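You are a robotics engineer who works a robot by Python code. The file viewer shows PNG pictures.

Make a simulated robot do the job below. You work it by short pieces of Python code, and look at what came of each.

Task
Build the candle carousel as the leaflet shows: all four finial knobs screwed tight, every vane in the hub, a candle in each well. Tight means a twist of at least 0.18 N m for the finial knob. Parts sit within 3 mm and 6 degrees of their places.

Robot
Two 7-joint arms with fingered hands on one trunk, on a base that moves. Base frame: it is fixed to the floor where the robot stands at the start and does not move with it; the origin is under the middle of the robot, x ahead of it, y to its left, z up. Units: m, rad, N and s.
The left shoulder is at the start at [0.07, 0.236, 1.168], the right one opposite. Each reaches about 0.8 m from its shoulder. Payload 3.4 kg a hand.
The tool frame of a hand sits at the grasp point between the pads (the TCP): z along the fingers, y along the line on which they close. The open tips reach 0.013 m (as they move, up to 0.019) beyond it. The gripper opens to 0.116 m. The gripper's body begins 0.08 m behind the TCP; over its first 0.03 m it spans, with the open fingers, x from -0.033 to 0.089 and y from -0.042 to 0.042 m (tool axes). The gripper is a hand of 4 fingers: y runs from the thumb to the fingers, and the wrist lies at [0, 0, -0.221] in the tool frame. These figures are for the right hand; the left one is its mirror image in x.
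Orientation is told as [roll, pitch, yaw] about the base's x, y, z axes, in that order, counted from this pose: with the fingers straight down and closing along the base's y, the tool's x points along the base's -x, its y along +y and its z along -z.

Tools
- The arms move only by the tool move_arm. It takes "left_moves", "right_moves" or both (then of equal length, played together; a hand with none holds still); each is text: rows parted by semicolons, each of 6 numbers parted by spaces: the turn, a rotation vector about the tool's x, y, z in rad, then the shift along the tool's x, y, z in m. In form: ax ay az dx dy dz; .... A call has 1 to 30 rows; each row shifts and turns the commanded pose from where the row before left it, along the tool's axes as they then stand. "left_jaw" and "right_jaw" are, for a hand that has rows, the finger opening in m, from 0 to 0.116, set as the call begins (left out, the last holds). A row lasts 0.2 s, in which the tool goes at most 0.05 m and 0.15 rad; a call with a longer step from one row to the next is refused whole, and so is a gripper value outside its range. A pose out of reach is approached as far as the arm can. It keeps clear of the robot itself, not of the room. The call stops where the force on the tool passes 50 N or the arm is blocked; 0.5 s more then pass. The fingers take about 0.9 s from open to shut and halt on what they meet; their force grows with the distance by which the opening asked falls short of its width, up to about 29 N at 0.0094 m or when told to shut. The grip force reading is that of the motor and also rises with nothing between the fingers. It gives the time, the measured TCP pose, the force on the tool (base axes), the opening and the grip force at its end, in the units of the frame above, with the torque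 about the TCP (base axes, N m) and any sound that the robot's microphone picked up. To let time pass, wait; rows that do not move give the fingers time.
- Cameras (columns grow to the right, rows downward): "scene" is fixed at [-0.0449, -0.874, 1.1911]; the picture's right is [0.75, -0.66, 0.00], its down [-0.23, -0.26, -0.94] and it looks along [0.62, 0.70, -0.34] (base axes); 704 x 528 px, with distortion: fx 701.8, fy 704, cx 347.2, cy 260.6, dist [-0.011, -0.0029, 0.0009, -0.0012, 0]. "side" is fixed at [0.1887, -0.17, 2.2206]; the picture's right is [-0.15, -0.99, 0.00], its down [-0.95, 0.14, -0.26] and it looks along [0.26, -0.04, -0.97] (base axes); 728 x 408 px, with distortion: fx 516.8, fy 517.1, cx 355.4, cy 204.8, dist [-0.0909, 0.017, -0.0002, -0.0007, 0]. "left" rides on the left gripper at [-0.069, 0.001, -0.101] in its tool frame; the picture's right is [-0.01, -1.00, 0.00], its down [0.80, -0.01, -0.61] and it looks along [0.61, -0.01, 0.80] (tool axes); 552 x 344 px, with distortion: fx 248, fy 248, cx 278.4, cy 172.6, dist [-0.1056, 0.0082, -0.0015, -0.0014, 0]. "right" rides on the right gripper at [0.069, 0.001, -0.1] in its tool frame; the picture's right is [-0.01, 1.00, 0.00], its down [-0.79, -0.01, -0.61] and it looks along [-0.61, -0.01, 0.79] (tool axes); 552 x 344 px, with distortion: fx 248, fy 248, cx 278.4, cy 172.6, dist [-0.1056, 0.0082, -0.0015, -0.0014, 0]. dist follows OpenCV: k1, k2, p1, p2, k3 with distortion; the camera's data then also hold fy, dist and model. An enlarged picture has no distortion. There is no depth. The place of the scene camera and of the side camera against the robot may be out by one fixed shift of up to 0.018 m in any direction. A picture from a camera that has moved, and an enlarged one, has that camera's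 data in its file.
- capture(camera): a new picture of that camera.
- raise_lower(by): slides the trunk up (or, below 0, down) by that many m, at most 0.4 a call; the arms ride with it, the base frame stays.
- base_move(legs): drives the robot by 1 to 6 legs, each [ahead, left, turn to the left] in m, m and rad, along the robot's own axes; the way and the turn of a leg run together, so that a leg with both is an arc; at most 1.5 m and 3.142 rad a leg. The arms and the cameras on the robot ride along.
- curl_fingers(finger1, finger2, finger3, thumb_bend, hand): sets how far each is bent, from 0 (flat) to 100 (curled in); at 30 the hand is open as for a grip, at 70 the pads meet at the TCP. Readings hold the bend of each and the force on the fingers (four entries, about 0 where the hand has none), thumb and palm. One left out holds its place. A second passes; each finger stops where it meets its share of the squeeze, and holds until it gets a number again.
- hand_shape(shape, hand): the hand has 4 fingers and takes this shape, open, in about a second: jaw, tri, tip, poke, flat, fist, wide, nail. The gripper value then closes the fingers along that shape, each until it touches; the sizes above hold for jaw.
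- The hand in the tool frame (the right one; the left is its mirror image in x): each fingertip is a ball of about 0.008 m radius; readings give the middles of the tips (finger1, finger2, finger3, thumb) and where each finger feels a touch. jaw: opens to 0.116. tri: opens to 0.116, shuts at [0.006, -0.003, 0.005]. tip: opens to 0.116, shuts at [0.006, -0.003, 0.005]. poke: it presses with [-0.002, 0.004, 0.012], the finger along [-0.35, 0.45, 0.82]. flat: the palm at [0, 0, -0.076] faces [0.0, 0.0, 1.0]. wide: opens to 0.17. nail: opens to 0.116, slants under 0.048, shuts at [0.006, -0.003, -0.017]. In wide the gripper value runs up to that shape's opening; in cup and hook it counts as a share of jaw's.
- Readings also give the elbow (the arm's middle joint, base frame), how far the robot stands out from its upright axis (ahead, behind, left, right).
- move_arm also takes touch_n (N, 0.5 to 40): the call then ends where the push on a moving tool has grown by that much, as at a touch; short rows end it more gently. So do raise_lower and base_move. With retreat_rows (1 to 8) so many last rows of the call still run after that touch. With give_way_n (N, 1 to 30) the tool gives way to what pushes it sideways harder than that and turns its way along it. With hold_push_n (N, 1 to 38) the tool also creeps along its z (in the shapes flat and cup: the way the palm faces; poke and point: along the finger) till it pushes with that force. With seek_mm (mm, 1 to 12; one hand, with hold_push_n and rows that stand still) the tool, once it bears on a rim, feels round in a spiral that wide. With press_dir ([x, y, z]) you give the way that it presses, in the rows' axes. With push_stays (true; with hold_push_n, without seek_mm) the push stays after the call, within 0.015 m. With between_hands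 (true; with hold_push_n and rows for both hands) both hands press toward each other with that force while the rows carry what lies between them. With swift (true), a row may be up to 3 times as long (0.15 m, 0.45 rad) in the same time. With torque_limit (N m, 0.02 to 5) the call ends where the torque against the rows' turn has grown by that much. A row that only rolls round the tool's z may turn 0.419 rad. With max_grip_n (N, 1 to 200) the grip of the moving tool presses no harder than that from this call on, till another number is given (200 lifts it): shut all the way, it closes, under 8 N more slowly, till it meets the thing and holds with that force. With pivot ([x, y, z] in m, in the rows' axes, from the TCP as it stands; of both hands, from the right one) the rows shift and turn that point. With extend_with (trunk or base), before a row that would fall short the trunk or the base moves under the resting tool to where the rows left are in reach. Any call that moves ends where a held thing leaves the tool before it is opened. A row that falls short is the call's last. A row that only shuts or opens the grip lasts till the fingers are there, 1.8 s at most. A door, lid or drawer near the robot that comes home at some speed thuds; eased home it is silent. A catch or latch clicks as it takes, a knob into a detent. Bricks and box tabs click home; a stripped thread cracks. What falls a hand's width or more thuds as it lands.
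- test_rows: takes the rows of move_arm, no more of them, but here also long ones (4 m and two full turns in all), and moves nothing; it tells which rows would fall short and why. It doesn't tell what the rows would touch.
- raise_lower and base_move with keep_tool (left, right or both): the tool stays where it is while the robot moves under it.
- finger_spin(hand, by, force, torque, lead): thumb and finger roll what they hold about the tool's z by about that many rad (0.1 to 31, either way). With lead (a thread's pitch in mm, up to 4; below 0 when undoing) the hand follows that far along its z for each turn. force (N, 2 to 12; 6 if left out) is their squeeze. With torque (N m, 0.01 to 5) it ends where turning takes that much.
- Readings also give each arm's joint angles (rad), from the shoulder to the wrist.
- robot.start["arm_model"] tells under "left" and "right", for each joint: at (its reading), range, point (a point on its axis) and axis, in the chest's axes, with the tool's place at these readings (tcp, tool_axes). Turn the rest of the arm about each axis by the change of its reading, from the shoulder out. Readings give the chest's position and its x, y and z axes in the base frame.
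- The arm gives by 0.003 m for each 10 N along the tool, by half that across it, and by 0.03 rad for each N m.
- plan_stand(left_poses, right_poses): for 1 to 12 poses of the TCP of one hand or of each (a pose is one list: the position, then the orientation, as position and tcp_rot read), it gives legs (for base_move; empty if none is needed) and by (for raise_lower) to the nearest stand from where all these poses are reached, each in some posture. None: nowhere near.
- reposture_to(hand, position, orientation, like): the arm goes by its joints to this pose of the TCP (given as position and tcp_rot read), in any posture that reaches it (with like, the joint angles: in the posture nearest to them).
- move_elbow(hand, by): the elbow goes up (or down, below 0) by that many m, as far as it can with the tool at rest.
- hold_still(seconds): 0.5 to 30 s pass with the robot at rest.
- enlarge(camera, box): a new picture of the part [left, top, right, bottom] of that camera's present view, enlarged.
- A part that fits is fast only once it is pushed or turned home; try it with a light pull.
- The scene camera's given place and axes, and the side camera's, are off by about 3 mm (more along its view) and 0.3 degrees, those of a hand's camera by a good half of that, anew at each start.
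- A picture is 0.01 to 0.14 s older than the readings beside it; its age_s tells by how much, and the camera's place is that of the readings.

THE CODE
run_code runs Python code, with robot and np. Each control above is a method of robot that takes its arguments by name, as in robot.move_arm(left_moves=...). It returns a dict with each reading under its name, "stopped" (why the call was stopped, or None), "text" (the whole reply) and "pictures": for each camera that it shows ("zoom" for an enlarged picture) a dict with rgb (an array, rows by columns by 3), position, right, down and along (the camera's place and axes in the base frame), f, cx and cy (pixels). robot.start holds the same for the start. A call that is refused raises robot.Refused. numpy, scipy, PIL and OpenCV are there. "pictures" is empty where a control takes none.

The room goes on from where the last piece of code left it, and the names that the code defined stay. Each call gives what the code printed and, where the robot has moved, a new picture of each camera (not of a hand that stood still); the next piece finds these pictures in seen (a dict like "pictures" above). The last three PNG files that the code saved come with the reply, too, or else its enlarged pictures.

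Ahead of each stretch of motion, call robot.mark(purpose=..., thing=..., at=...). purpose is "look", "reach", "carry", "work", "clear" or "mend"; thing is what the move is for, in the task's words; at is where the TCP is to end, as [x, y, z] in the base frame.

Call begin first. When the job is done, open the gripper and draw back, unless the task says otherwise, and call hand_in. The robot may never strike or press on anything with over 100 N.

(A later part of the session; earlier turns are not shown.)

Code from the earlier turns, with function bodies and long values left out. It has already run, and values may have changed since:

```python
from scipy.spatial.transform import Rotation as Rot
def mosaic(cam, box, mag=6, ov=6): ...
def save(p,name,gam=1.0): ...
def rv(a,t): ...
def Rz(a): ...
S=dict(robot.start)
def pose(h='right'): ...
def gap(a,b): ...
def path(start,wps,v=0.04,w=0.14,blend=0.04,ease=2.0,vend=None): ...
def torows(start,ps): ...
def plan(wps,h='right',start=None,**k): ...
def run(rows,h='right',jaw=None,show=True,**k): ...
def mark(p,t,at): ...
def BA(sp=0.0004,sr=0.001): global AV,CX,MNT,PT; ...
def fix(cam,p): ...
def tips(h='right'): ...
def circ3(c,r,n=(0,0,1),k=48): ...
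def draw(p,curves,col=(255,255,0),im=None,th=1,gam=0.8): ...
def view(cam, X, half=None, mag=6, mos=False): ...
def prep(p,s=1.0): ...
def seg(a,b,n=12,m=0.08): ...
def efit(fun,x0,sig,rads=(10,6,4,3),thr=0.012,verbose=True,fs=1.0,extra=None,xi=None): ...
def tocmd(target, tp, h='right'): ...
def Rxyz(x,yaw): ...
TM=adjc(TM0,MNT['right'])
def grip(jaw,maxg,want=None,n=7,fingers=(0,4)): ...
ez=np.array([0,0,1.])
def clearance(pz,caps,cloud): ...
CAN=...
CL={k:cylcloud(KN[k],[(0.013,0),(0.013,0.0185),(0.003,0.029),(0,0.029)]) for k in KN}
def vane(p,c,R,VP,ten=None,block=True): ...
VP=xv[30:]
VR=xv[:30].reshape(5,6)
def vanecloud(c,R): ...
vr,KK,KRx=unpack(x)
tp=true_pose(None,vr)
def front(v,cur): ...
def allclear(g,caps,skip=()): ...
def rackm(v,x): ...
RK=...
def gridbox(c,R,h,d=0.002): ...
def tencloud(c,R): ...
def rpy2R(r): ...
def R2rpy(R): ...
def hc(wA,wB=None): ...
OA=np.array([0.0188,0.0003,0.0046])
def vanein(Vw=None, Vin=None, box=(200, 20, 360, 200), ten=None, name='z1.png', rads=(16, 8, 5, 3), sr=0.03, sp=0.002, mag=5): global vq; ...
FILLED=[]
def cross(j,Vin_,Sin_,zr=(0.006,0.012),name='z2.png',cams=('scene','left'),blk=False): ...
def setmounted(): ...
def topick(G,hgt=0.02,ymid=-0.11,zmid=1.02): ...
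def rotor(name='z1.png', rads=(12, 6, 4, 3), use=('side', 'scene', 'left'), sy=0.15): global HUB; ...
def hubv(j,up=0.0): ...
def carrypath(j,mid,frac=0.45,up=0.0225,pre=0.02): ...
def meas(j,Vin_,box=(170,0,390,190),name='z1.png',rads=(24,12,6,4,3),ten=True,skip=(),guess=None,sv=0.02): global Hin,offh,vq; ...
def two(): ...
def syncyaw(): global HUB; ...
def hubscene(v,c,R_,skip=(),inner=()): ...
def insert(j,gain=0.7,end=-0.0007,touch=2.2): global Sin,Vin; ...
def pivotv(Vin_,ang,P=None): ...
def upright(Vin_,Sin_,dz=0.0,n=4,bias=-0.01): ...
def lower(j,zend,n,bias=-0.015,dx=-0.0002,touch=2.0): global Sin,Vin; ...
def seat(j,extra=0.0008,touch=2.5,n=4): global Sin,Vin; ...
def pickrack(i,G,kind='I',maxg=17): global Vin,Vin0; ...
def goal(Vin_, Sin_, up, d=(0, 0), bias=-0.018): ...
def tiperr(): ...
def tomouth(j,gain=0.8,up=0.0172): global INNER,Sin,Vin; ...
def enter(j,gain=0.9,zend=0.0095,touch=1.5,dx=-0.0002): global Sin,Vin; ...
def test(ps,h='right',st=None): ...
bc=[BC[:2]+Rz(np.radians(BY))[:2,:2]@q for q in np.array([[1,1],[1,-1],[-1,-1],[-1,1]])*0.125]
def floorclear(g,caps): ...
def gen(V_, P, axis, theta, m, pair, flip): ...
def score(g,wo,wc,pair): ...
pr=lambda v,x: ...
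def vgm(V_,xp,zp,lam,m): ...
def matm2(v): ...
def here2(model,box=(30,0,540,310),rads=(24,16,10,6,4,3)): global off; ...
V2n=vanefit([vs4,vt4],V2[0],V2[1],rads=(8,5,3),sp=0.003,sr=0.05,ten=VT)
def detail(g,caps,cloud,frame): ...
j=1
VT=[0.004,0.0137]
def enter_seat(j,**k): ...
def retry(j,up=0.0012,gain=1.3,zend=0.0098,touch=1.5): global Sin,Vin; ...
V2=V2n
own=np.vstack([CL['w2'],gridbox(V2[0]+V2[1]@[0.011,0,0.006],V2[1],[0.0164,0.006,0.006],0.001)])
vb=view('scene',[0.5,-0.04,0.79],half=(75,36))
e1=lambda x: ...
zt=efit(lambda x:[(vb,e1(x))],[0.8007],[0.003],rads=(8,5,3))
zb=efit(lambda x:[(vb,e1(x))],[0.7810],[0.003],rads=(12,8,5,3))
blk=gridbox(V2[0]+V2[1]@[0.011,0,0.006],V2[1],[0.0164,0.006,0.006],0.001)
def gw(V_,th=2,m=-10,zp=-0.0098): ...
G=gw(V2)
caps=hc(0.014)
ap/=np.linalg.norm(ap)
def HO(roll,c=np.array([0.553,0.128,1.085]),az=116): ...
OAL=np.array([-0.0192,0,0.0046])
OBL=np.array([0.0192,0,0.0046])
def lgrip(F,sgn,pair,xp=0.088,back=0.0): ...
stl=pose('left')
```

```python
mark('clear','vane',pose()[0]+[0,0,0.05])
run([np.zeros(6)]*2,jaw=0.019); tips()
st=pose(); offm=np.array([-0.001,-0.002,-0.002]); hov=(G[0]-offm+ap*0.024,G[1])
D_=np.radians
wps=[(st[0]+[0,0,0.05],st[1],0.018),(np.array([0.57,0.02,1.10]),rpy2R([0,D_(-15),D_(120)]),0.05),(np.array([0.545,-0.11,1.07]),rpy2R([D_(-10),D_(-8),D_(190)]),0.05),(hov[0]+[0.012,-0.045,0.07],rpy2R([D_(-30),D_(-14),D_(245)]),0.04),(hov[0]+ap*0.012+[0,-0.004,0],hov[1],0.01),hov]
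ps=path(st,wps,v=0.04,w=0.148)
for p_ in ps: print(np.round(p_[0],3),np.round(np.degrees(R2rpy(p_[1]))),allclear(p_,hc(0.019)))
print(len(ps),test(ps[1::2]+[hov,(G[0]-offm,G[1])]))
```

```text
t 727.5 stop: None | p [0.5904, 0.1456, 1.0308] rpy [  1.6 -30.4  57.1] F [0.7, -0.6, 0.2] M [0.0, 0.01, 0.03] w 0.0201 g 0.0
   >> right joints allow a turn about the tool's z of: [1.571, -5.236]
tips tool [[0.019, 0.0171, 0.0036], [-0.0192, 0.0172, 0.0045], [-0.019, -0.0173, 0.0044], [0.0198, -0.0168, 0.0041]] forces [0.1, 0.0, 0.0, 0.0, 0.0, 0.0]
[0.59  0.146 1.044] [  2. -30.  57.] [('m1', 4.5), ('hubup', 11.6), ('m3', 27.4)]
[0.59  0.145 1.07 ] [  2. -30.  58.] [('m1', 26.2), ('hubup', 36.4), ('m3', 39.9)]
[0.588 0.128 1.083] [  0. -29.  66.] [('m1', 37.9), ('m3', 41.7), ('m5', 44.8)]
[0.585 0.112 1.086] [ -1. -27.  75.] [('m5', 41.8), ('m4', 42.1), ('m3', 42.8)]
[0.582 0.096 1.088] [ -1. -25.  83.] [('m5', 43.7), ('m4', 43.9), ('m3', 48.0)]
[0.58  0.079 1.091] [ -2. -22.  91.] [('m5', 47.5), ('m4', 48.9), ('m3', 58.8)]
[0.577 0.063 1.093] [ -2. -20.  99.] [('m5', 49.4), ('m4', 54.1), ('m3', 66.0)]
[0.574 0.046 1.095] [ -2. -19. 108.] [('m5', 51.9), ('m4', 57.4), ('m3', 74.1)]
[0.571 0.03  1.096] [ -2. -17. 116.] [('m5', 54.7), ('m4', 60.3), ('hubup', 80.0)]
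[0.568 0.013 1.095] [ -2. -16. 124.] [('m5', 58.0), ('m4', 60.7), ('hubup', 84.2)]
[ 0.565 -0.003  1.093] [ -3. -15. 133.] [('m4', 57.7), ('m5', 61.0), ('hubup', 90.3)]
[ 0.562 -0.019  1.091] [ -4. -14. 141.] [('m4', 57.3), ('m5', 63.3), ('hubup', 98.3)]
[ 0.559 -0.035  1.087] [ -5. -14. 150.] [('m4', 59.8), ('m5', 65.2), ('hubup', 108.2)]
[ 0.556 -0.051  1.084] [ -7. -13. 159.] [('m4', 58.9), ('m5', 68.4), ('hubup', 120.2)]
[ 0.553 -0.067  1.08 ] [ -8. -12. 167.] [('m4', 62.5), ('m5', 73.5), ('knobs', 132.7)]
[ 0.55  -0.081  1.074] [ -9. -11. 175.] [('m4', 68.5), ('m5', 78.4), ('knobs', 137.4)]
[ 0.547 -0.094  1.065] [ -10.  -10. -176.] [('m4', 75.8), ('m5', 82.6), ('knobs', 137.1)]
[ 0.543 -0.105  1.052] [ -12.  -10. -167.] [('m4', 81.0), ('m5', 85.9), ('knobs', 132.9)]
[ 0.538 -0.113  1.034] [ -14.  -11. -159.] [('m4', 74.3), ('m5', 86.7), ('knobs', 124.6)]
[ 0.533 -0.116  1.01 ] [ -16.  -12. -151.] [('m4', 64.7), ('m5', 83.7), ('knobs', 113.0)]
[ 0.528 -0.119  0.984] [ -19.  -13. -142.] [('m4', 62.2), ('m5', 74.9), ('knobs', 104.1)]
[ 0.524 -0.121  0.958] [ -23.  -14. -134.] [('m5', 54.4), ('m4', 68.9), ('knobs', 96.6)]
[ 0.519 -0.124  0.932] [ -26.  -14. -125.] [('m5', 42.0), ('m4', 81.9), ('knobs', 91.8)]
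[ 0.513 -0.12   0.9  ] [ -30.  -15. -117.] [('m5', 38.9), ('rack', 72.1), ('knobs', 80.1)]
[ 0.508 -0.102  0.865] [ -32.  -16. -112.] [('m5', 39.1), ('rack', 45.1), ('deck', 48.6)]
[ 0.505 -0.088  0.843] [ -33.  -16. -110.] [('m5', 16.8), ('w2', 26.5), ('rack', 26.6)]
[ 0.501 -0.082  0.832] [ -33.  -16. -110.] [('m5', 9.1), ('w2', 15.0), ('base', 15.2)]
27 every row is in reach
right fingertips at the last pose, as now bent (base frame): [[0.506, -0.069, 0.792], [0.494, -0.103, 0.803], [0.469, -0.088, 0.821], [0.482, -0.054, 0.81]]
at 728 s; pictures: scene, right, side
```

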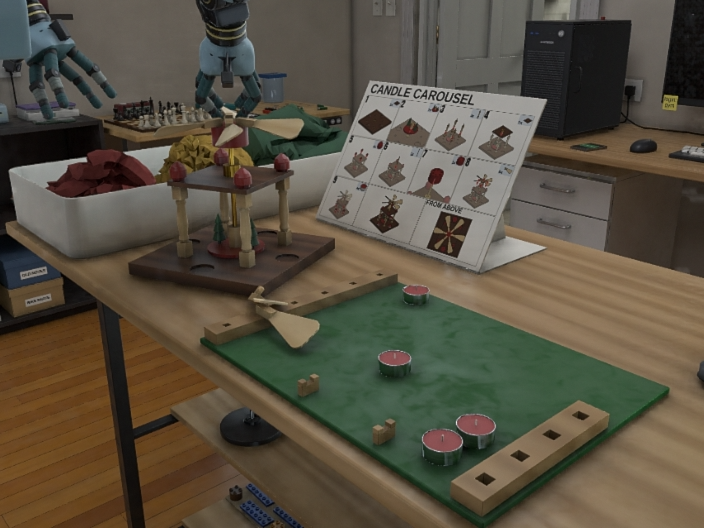

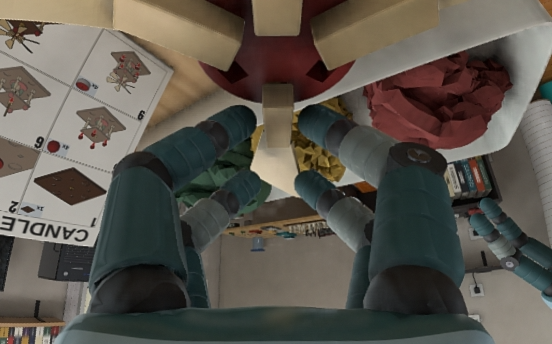

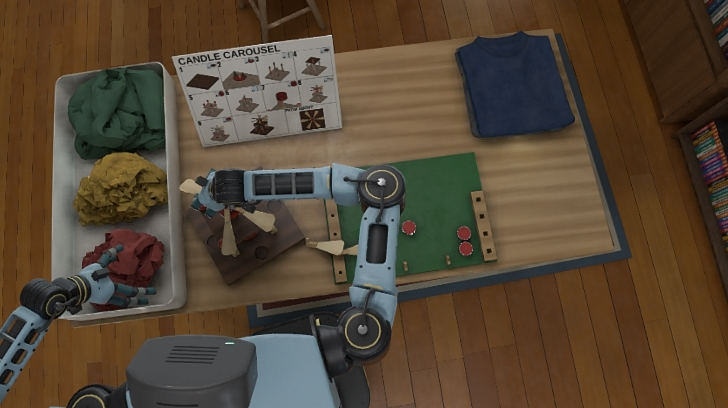

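```python
mark('mend','vane',G[0]-offm)
run(torows(st,ps)); tips()
off=offm.copy()
mw=lambda v:front(v,rackm(v,RK)+vane(v,VR[1,:3],Rxyz(VR[1,3:],-90.4),VP)+[circ3(CAN[k]+[0,0,0.0155],0.0188,k=24) for k in CAN]+[seg(np.r_[bc[2],0.8006],np.r_[bc[1],0.8006],40,0.01),seg(np.r_[bc[2],0.8006],np.r_[bc[3],0.8006],40,0.01)])
here2(mw,rads=(20,12,8,5,3)); save(draw(vr,mw(vr)+vane(vr,*V2,VP,VT)),'z2.png')
Vin=vanein(V2,box=(170,20,390,220),ten=VT,rads=(24,16,10,6,4,3))
Vw=(tp[0]+tp[1]@Vin[0],tp[1]@Vin[1]); print(Vw[0],V2[0],np.degrees(Rot.from_matrix(V2[1].T@Vw[1]).as_rotvec()),vanecloud(*Vw)[:,2].min())
v_=view('side',[0.6,-0.03,1.0],half=(45,34)); save(v_['rgb'],'z3.png')
```

```text
t 733.6 stop: None | p [0.5017, -0.083, 0.8314] rpy [ -33.4  -16.4 -110.3] F [0.4, -0.4, -0.2] M [0.01, 0.04, -0.01] w 0.0201 g 0.2
   >> right joints allow a turn about the tool's z of: [5.061, -0.873]
tips tool [[0.019, 0.0171, 0.0036], [-0.0186, 0.0167, 0.005], [-0.0187, -0.0171, 0.0052], [0.0198, -0.0168, 0.0041]] forces [0.0, 0.0, 0.0, 0.0, 0.0, 0.0]
fit n 137 med|r| 0.55 inl 0.85 x [-0.0012  0.0006 -0.0001 -0.0001  0.0005 -0.0045] sd [0.0003 0.0003 0.0003 0.0009 0.0011 0.0011]
true-read [-2.531  -1.066  -2.0227]
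fit n 75 med|r| 0.3 inl 0.87 x [ 0.0233  0.0015  0.0365  0.0047 -0.003   0.0031] sd [0.0002 0.     0.0005 0.0043 0.0039 0.0014]
[ 0.4863 -0.0648  0.7927] [ 0.486  -0.0641  0.793 ] [-0.2762  0.1395  0.1952] 0.7788677558514329
at 734 s; pictures: scene, right, side, z2.png, z1.png, z3.png
```

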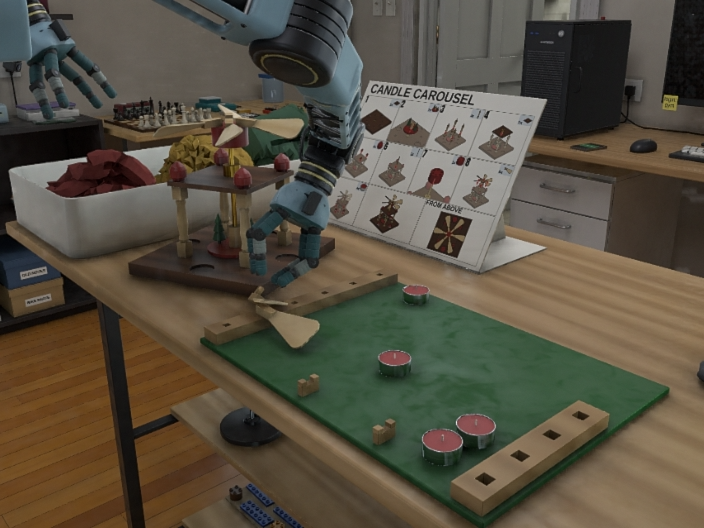

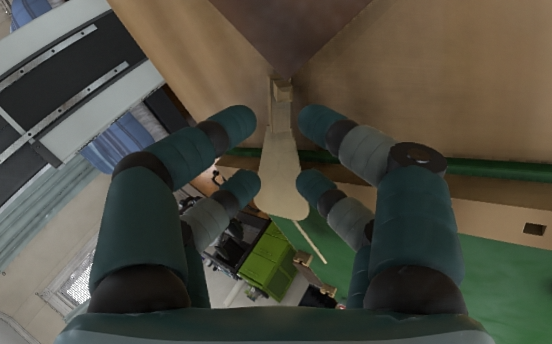

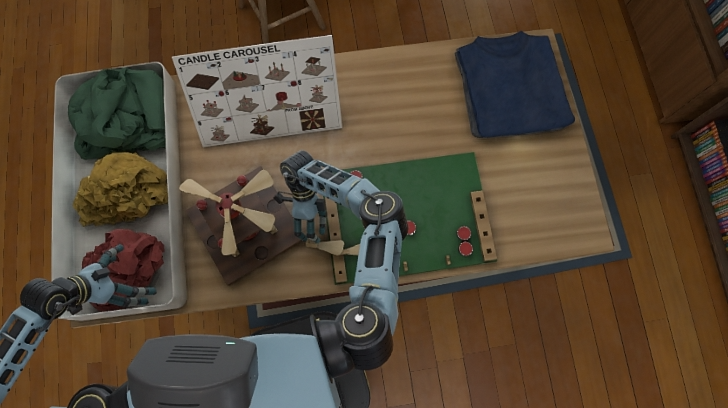

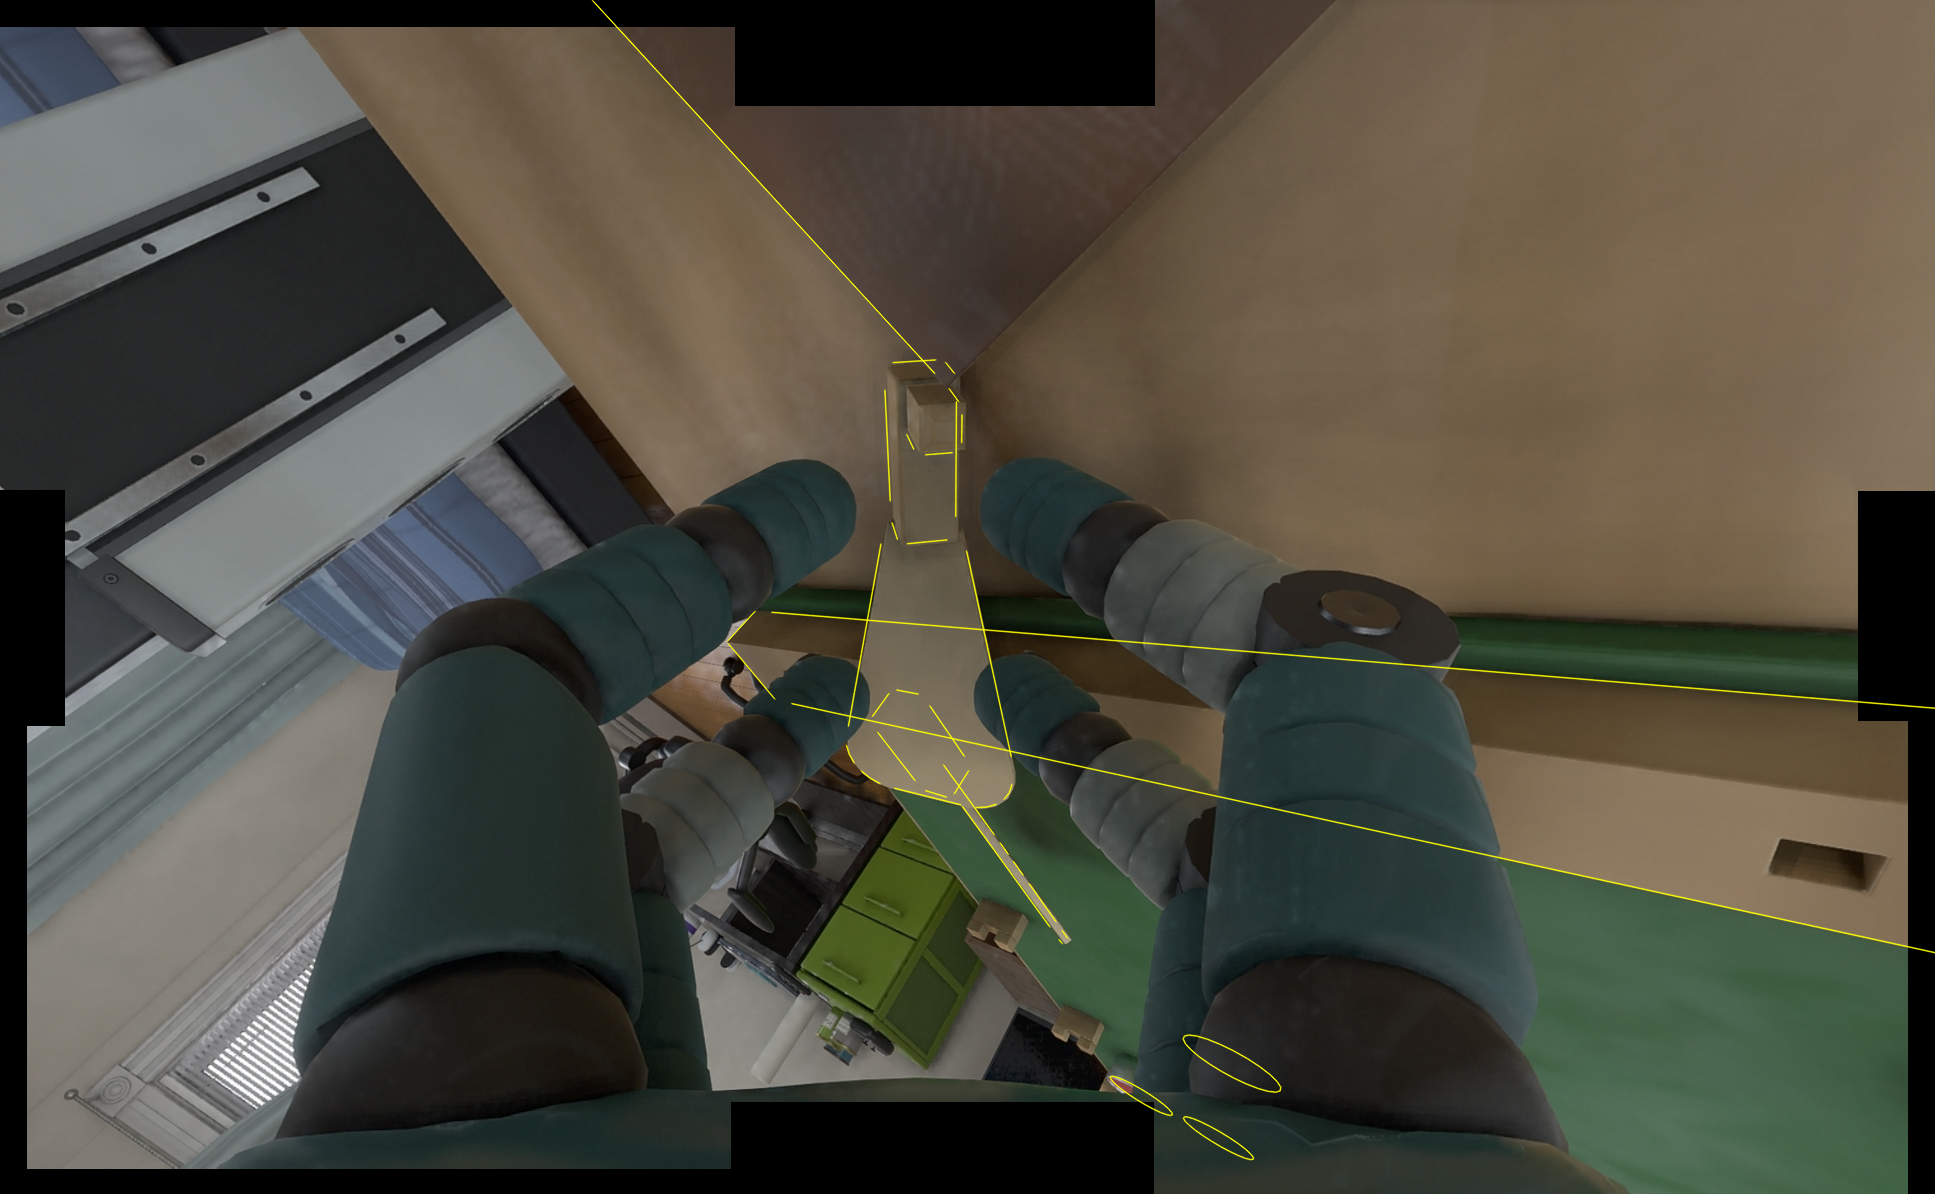

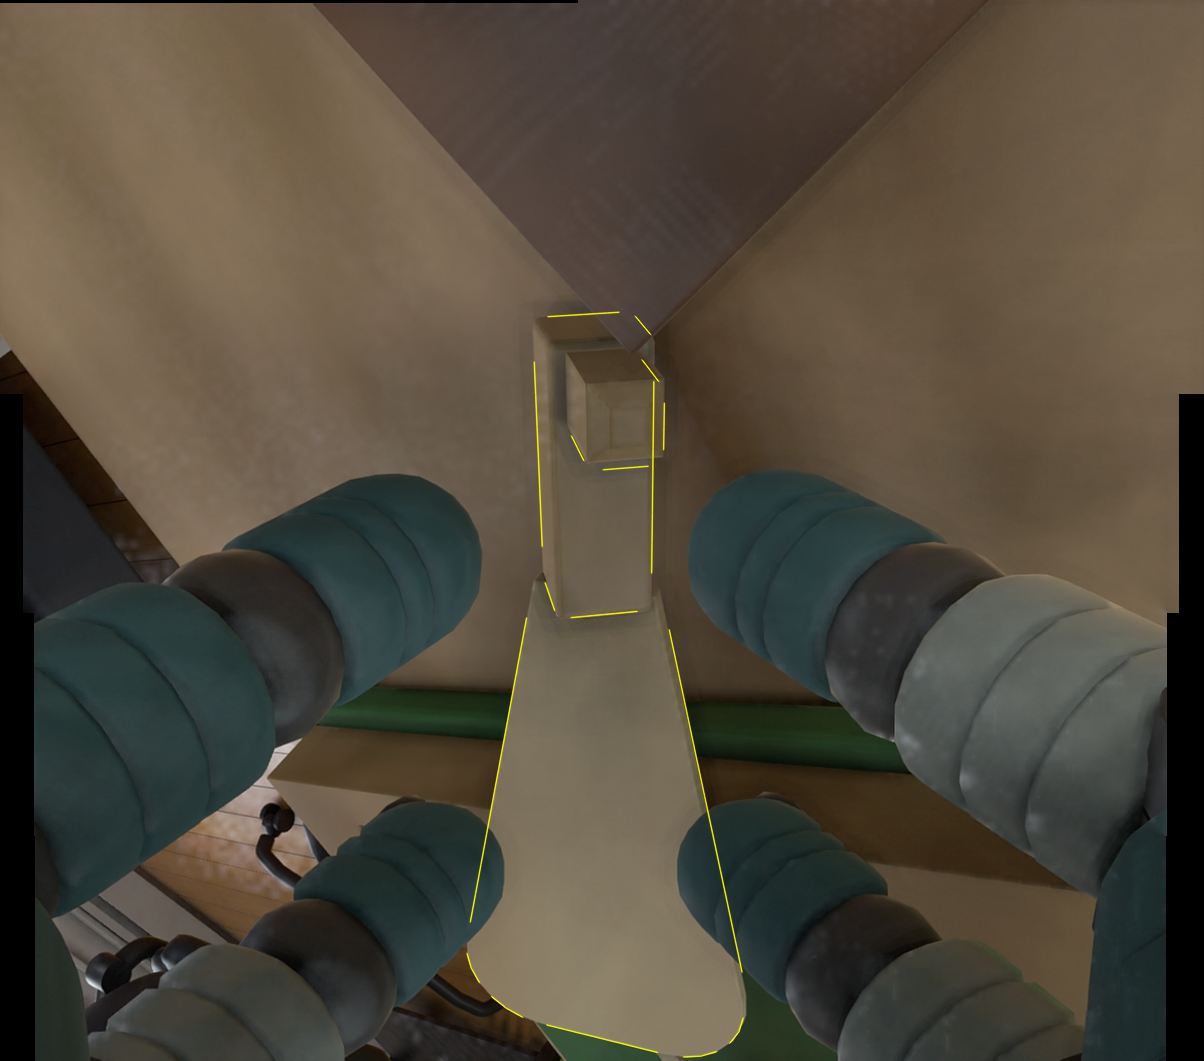

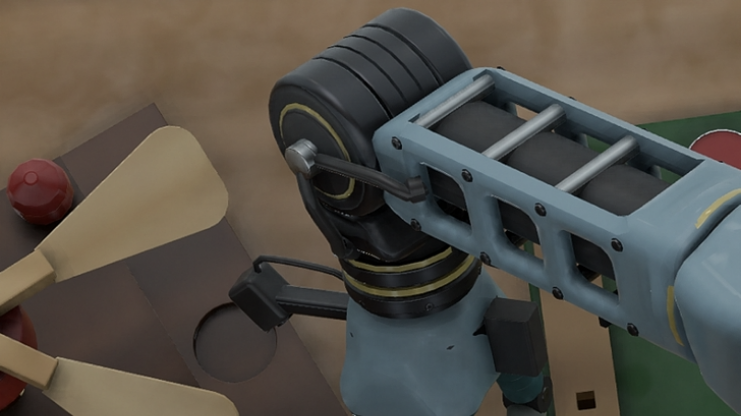

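```python
V2=(0.5*(Vw[0]+V2[0]),Vw[1]); G=gw(Vw,zp=-0.0088); tg=tocmd(G,tp)
mark('mend','vane',tg[0])
r=run(plan([(tg[0]-G[1][:,2]*0.012,tg[1],0.005),tg],v=0.006,ease=1.0),jaw=0.015,touch_n=2.5); tips()
here2(mw,rads=(16,10,6,4,3)); VT=[0.004,0.013]
Vin0=vanein(Vw,box=(190,50,370,230),ten=VT,rads=(16,10,6,4,3))
print('pair A in vane',1000*Vin0[1].T@(OA-Vin0[0]), 'floor',1000*floorclear(tp,hc(0.015)))
v_=view('scene',V2[0]+[0,0,0.02],half=(45,34)); save(v_['rgb'],'z2.png',gam=0.7)
```

```text
t 735.3 stop: None | p [0.4904, -0.0799, 0.8097] rpy [ -33.5  -16.4 -110.4] F [0.3, 0.2, 0.8] M [0.0, -0.02, -0.02] w 0.0154 g 0.2
   >> right joints allow a turn about the tool's z of: [5.061, -0.873]
tips tool [[0.0189, 0.0147, 0.0053], [-0.0193, 0.0152, 0.0043], [-0.0195, -0.015, 0.0042], [0.0188, -0.0147, 0.0046]] forces [0.0, 0.0, 0.0, 0.0, 0.0, 0.1]
fit n 120 med|r| 0.36 inl 0.84 x [ 0.0005 -0.0006 -0.0004 -0.006  -0.0006 -0.0062] sd [0.0003 0.0004 0.0003 0.001  0.0011 0.0015]
true-read [-2.3791 -1.4726 -2.099 ]
fit n 58 med|r| 0.33 inl 0.84 x [ 0.0178 -0.0007  0.0138  0.0025 -0.0291  0.0058] sd [0.0003 0.     0.0005 0.0053 0.004  0.0012]
pair A in vane [-0.3768  0.6708 -9.3   ] floor 0.08880370375430324
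at 735 s; pictures: scene, right, side, z1.png, z2.png
```

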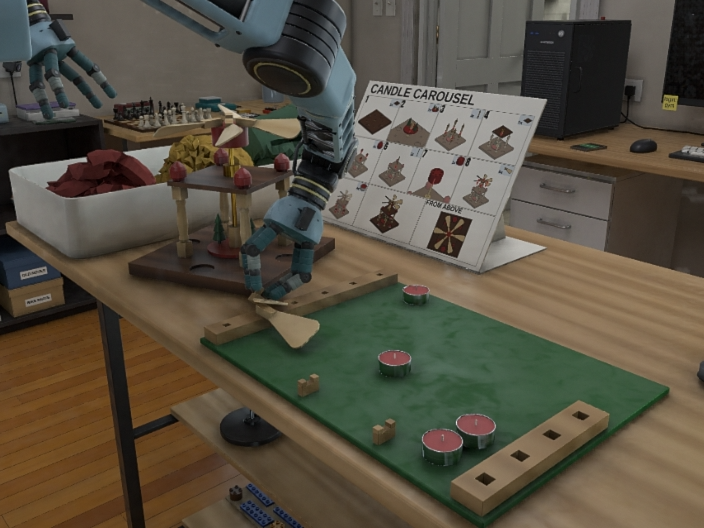

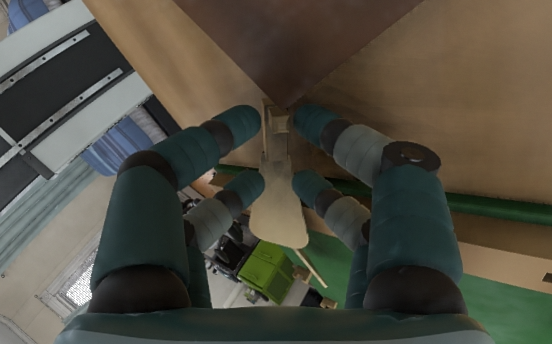

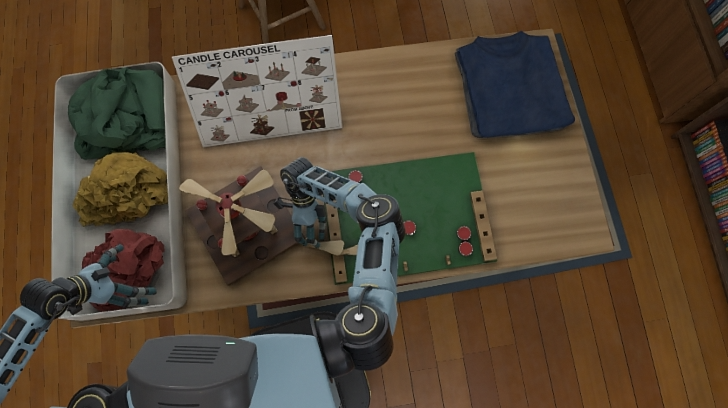

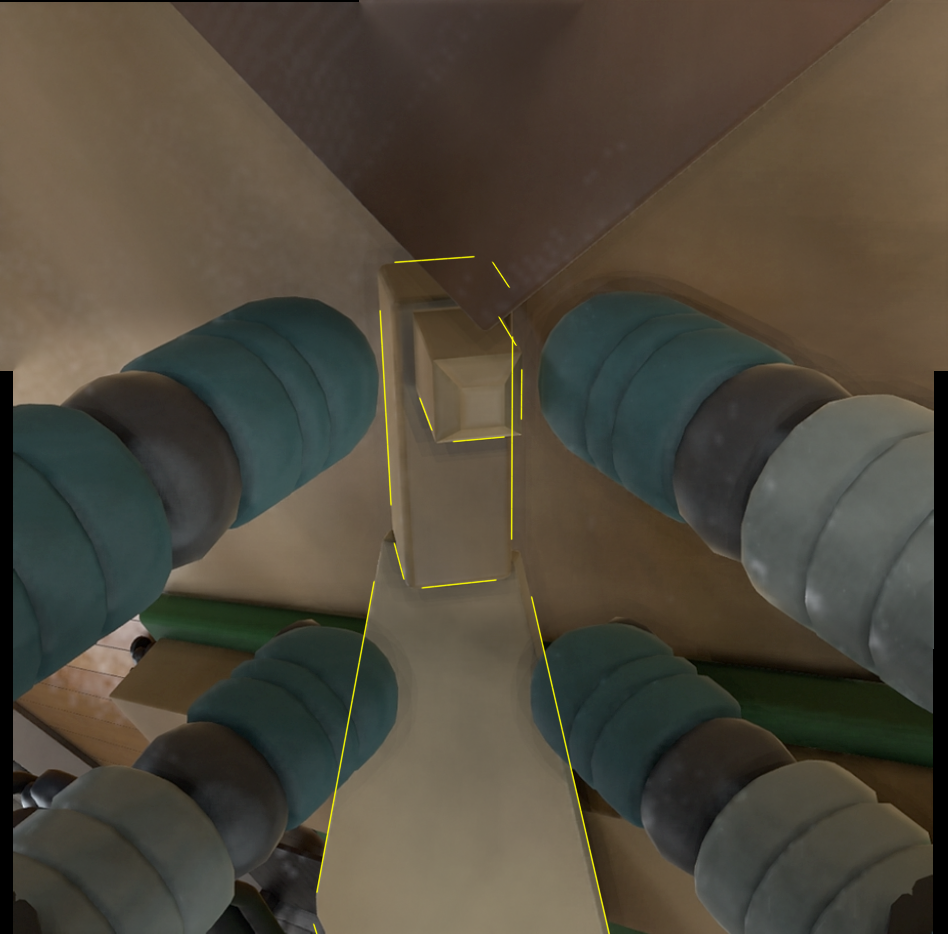

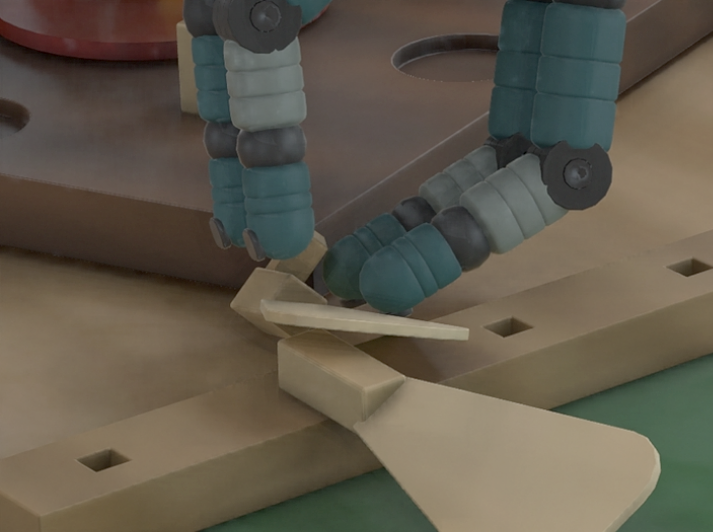

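```python
ok=grip(0.0,11,n=6); print(S.get('right_touch'))
vq=fix('right',mosaic('right',[190,50,370,260],mag=5)); vq.update(TM); prep(vq)
save(draw(vq,vane(vq,*Vin0,VP,VT)),'z1.png')
v_=view('scene',V2[0]+[0,0,0.02],half=(45,34)); save(v_['rgb'],'z2.png',gam=0.7)
```

```text
t 737.1 stop: None | p [0.4903, -0.0798, 0.8096] rpy [ -33.5  -16.4 -110.4] F [-0.1, 0.4, 0.2] M [-0.03, 0.0, 0.01] w 0.0039 g 11.1
   >> right joints allow a turn about the tool's z of: [5.061, -0.873]
tips tool [[0.0192, 0.0079, 0.0042], [-0.0193, 0.0046, 0.0034], [-0.0187, -0.005, 0.0026], [0.0189, -0.0103, 0.0046]] forces [10.5, 0.0, 0.0, 0.0, 10.6, 0.0]
[[0.0191, 0.0032, 0.0043], None, None, [0.018, -0.0041, 0.0042]]
at 737 s; pictures: scene, right, side, z1.png, z2.png
```

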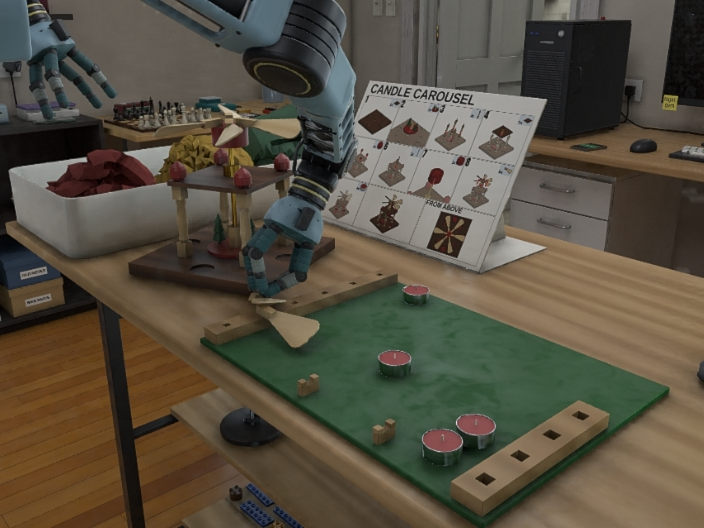

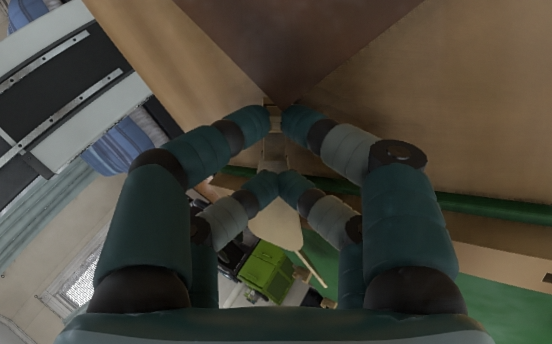

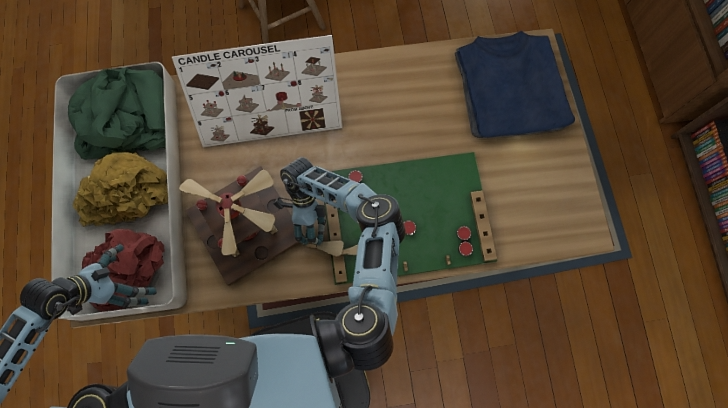

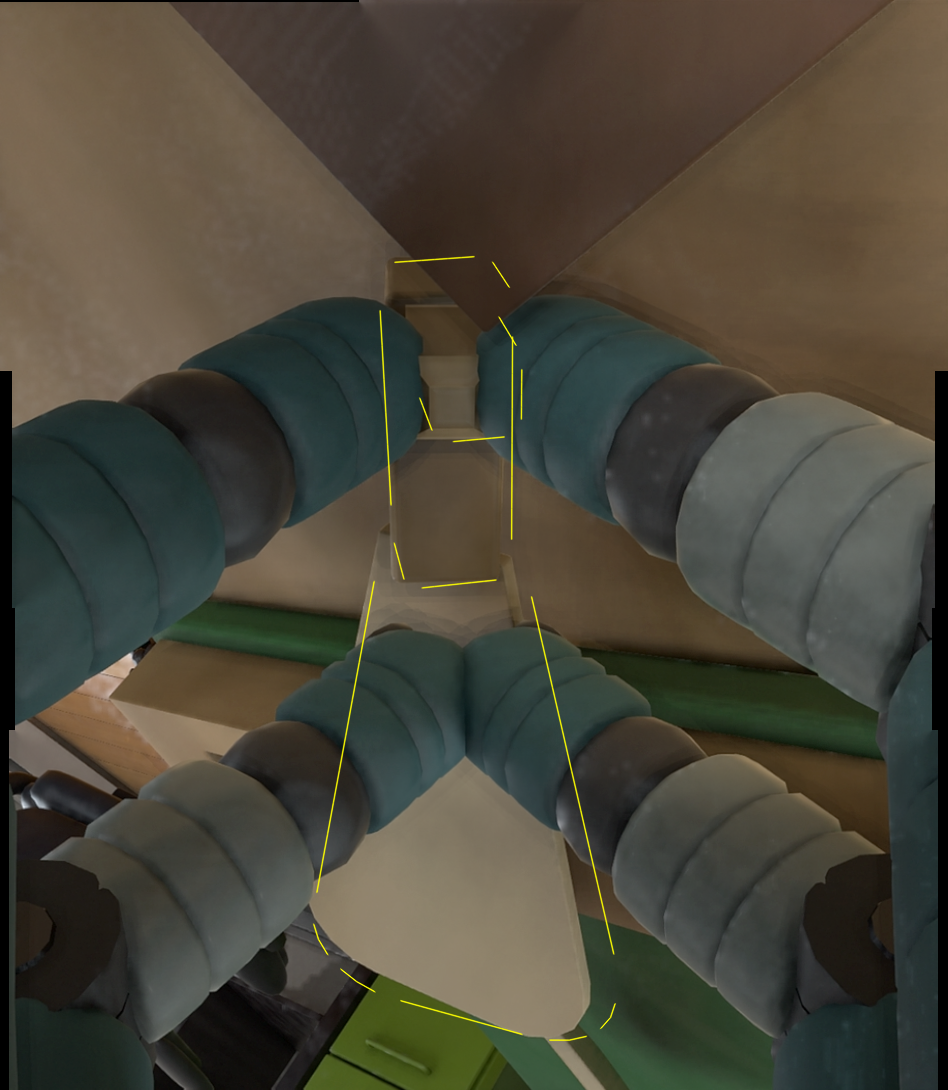

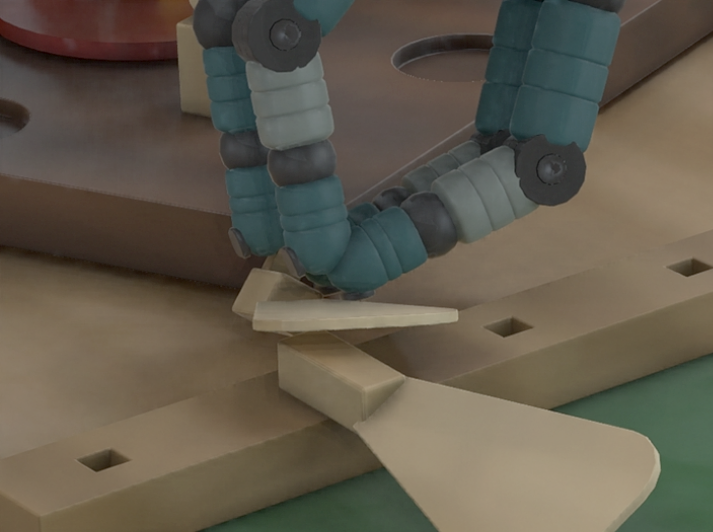

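```python
st=pose(); mark('mend','vane',st[0]+[0.006,-0.012,0.028])
run(plan([(st[0]+[0.006,-0.012,0.028],st[1])],v=0.009,ease=1.0),touch_n=3); tips()
Rn=gen((np.zeros(3),np.eye(3)),np.zeros(3),'y',np.radians(0.5),0,'A',-1)[1].T
Vg=(np.array([0.019,-0.001,0.0044])-Rn@np.array([-0.0004,0,-0.0095]),Rn)
Vin=vanein(Vin=Vg,box=(190,60,370,290),ten=None,rads=(24,16,10,6,4,3),sr=0.06)
print('pair A in vane',1000*Vin[1].T@(OA-Vin[0]))
v_=view('scene',pose()[0],half=(60,45)); here2(mw,rads=(16,10,6,4,3))
save(draw(v_,vane(v_,tp[0]+tp[1]@Vin[0],tp[1]@Vin[1],VP,VT),gam=0.7),'z2.png')
```

```text
t 739.1 stop: None | p [0.4965, -0.091, 0.8375] rpy [ -33.5  -16.3 -110.4] F [-0.6, -0.2, -0.6] M [0.01, 0.01, -0.02] w 0.004 g 11.1
   >> right joints allow a turn about the tool's z of: [5.061, -1.047]
tips tool [[0.0192, 0.0079, 0.0042], [-0.0193, 0.0046, 0.0034], [-0.0187, -0.005, 0.0026], [0.0189, -0.0103, 0.0046]] forces [10.5, 0.1, 0.1, 0.1, 10.5, 0.0]
fit n 64 med|r| 0.28 inl 0.92 x [ 0.0181 -0.0015  0.0136  0.0328  0.0052  0.0167] sd [0.0001 0.     0.0003 0.0047 0.0027 0.0011]
pair A in vane [-0.671  -1.4436 -9.0257]
fit n 128 med|r| 0.68 inl 0.67 x [-0.0017  0.0008 -0.0014 -0.0179 -0.0052  0.0015] sd [0.0003 0.0003 0.0004 0.0011 0.0013 0.001 ]
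true-read [-3.6449 -1.9177 -2.7582]
at 739 s; pictures: scene, right, side, z1.png, z2.png
```

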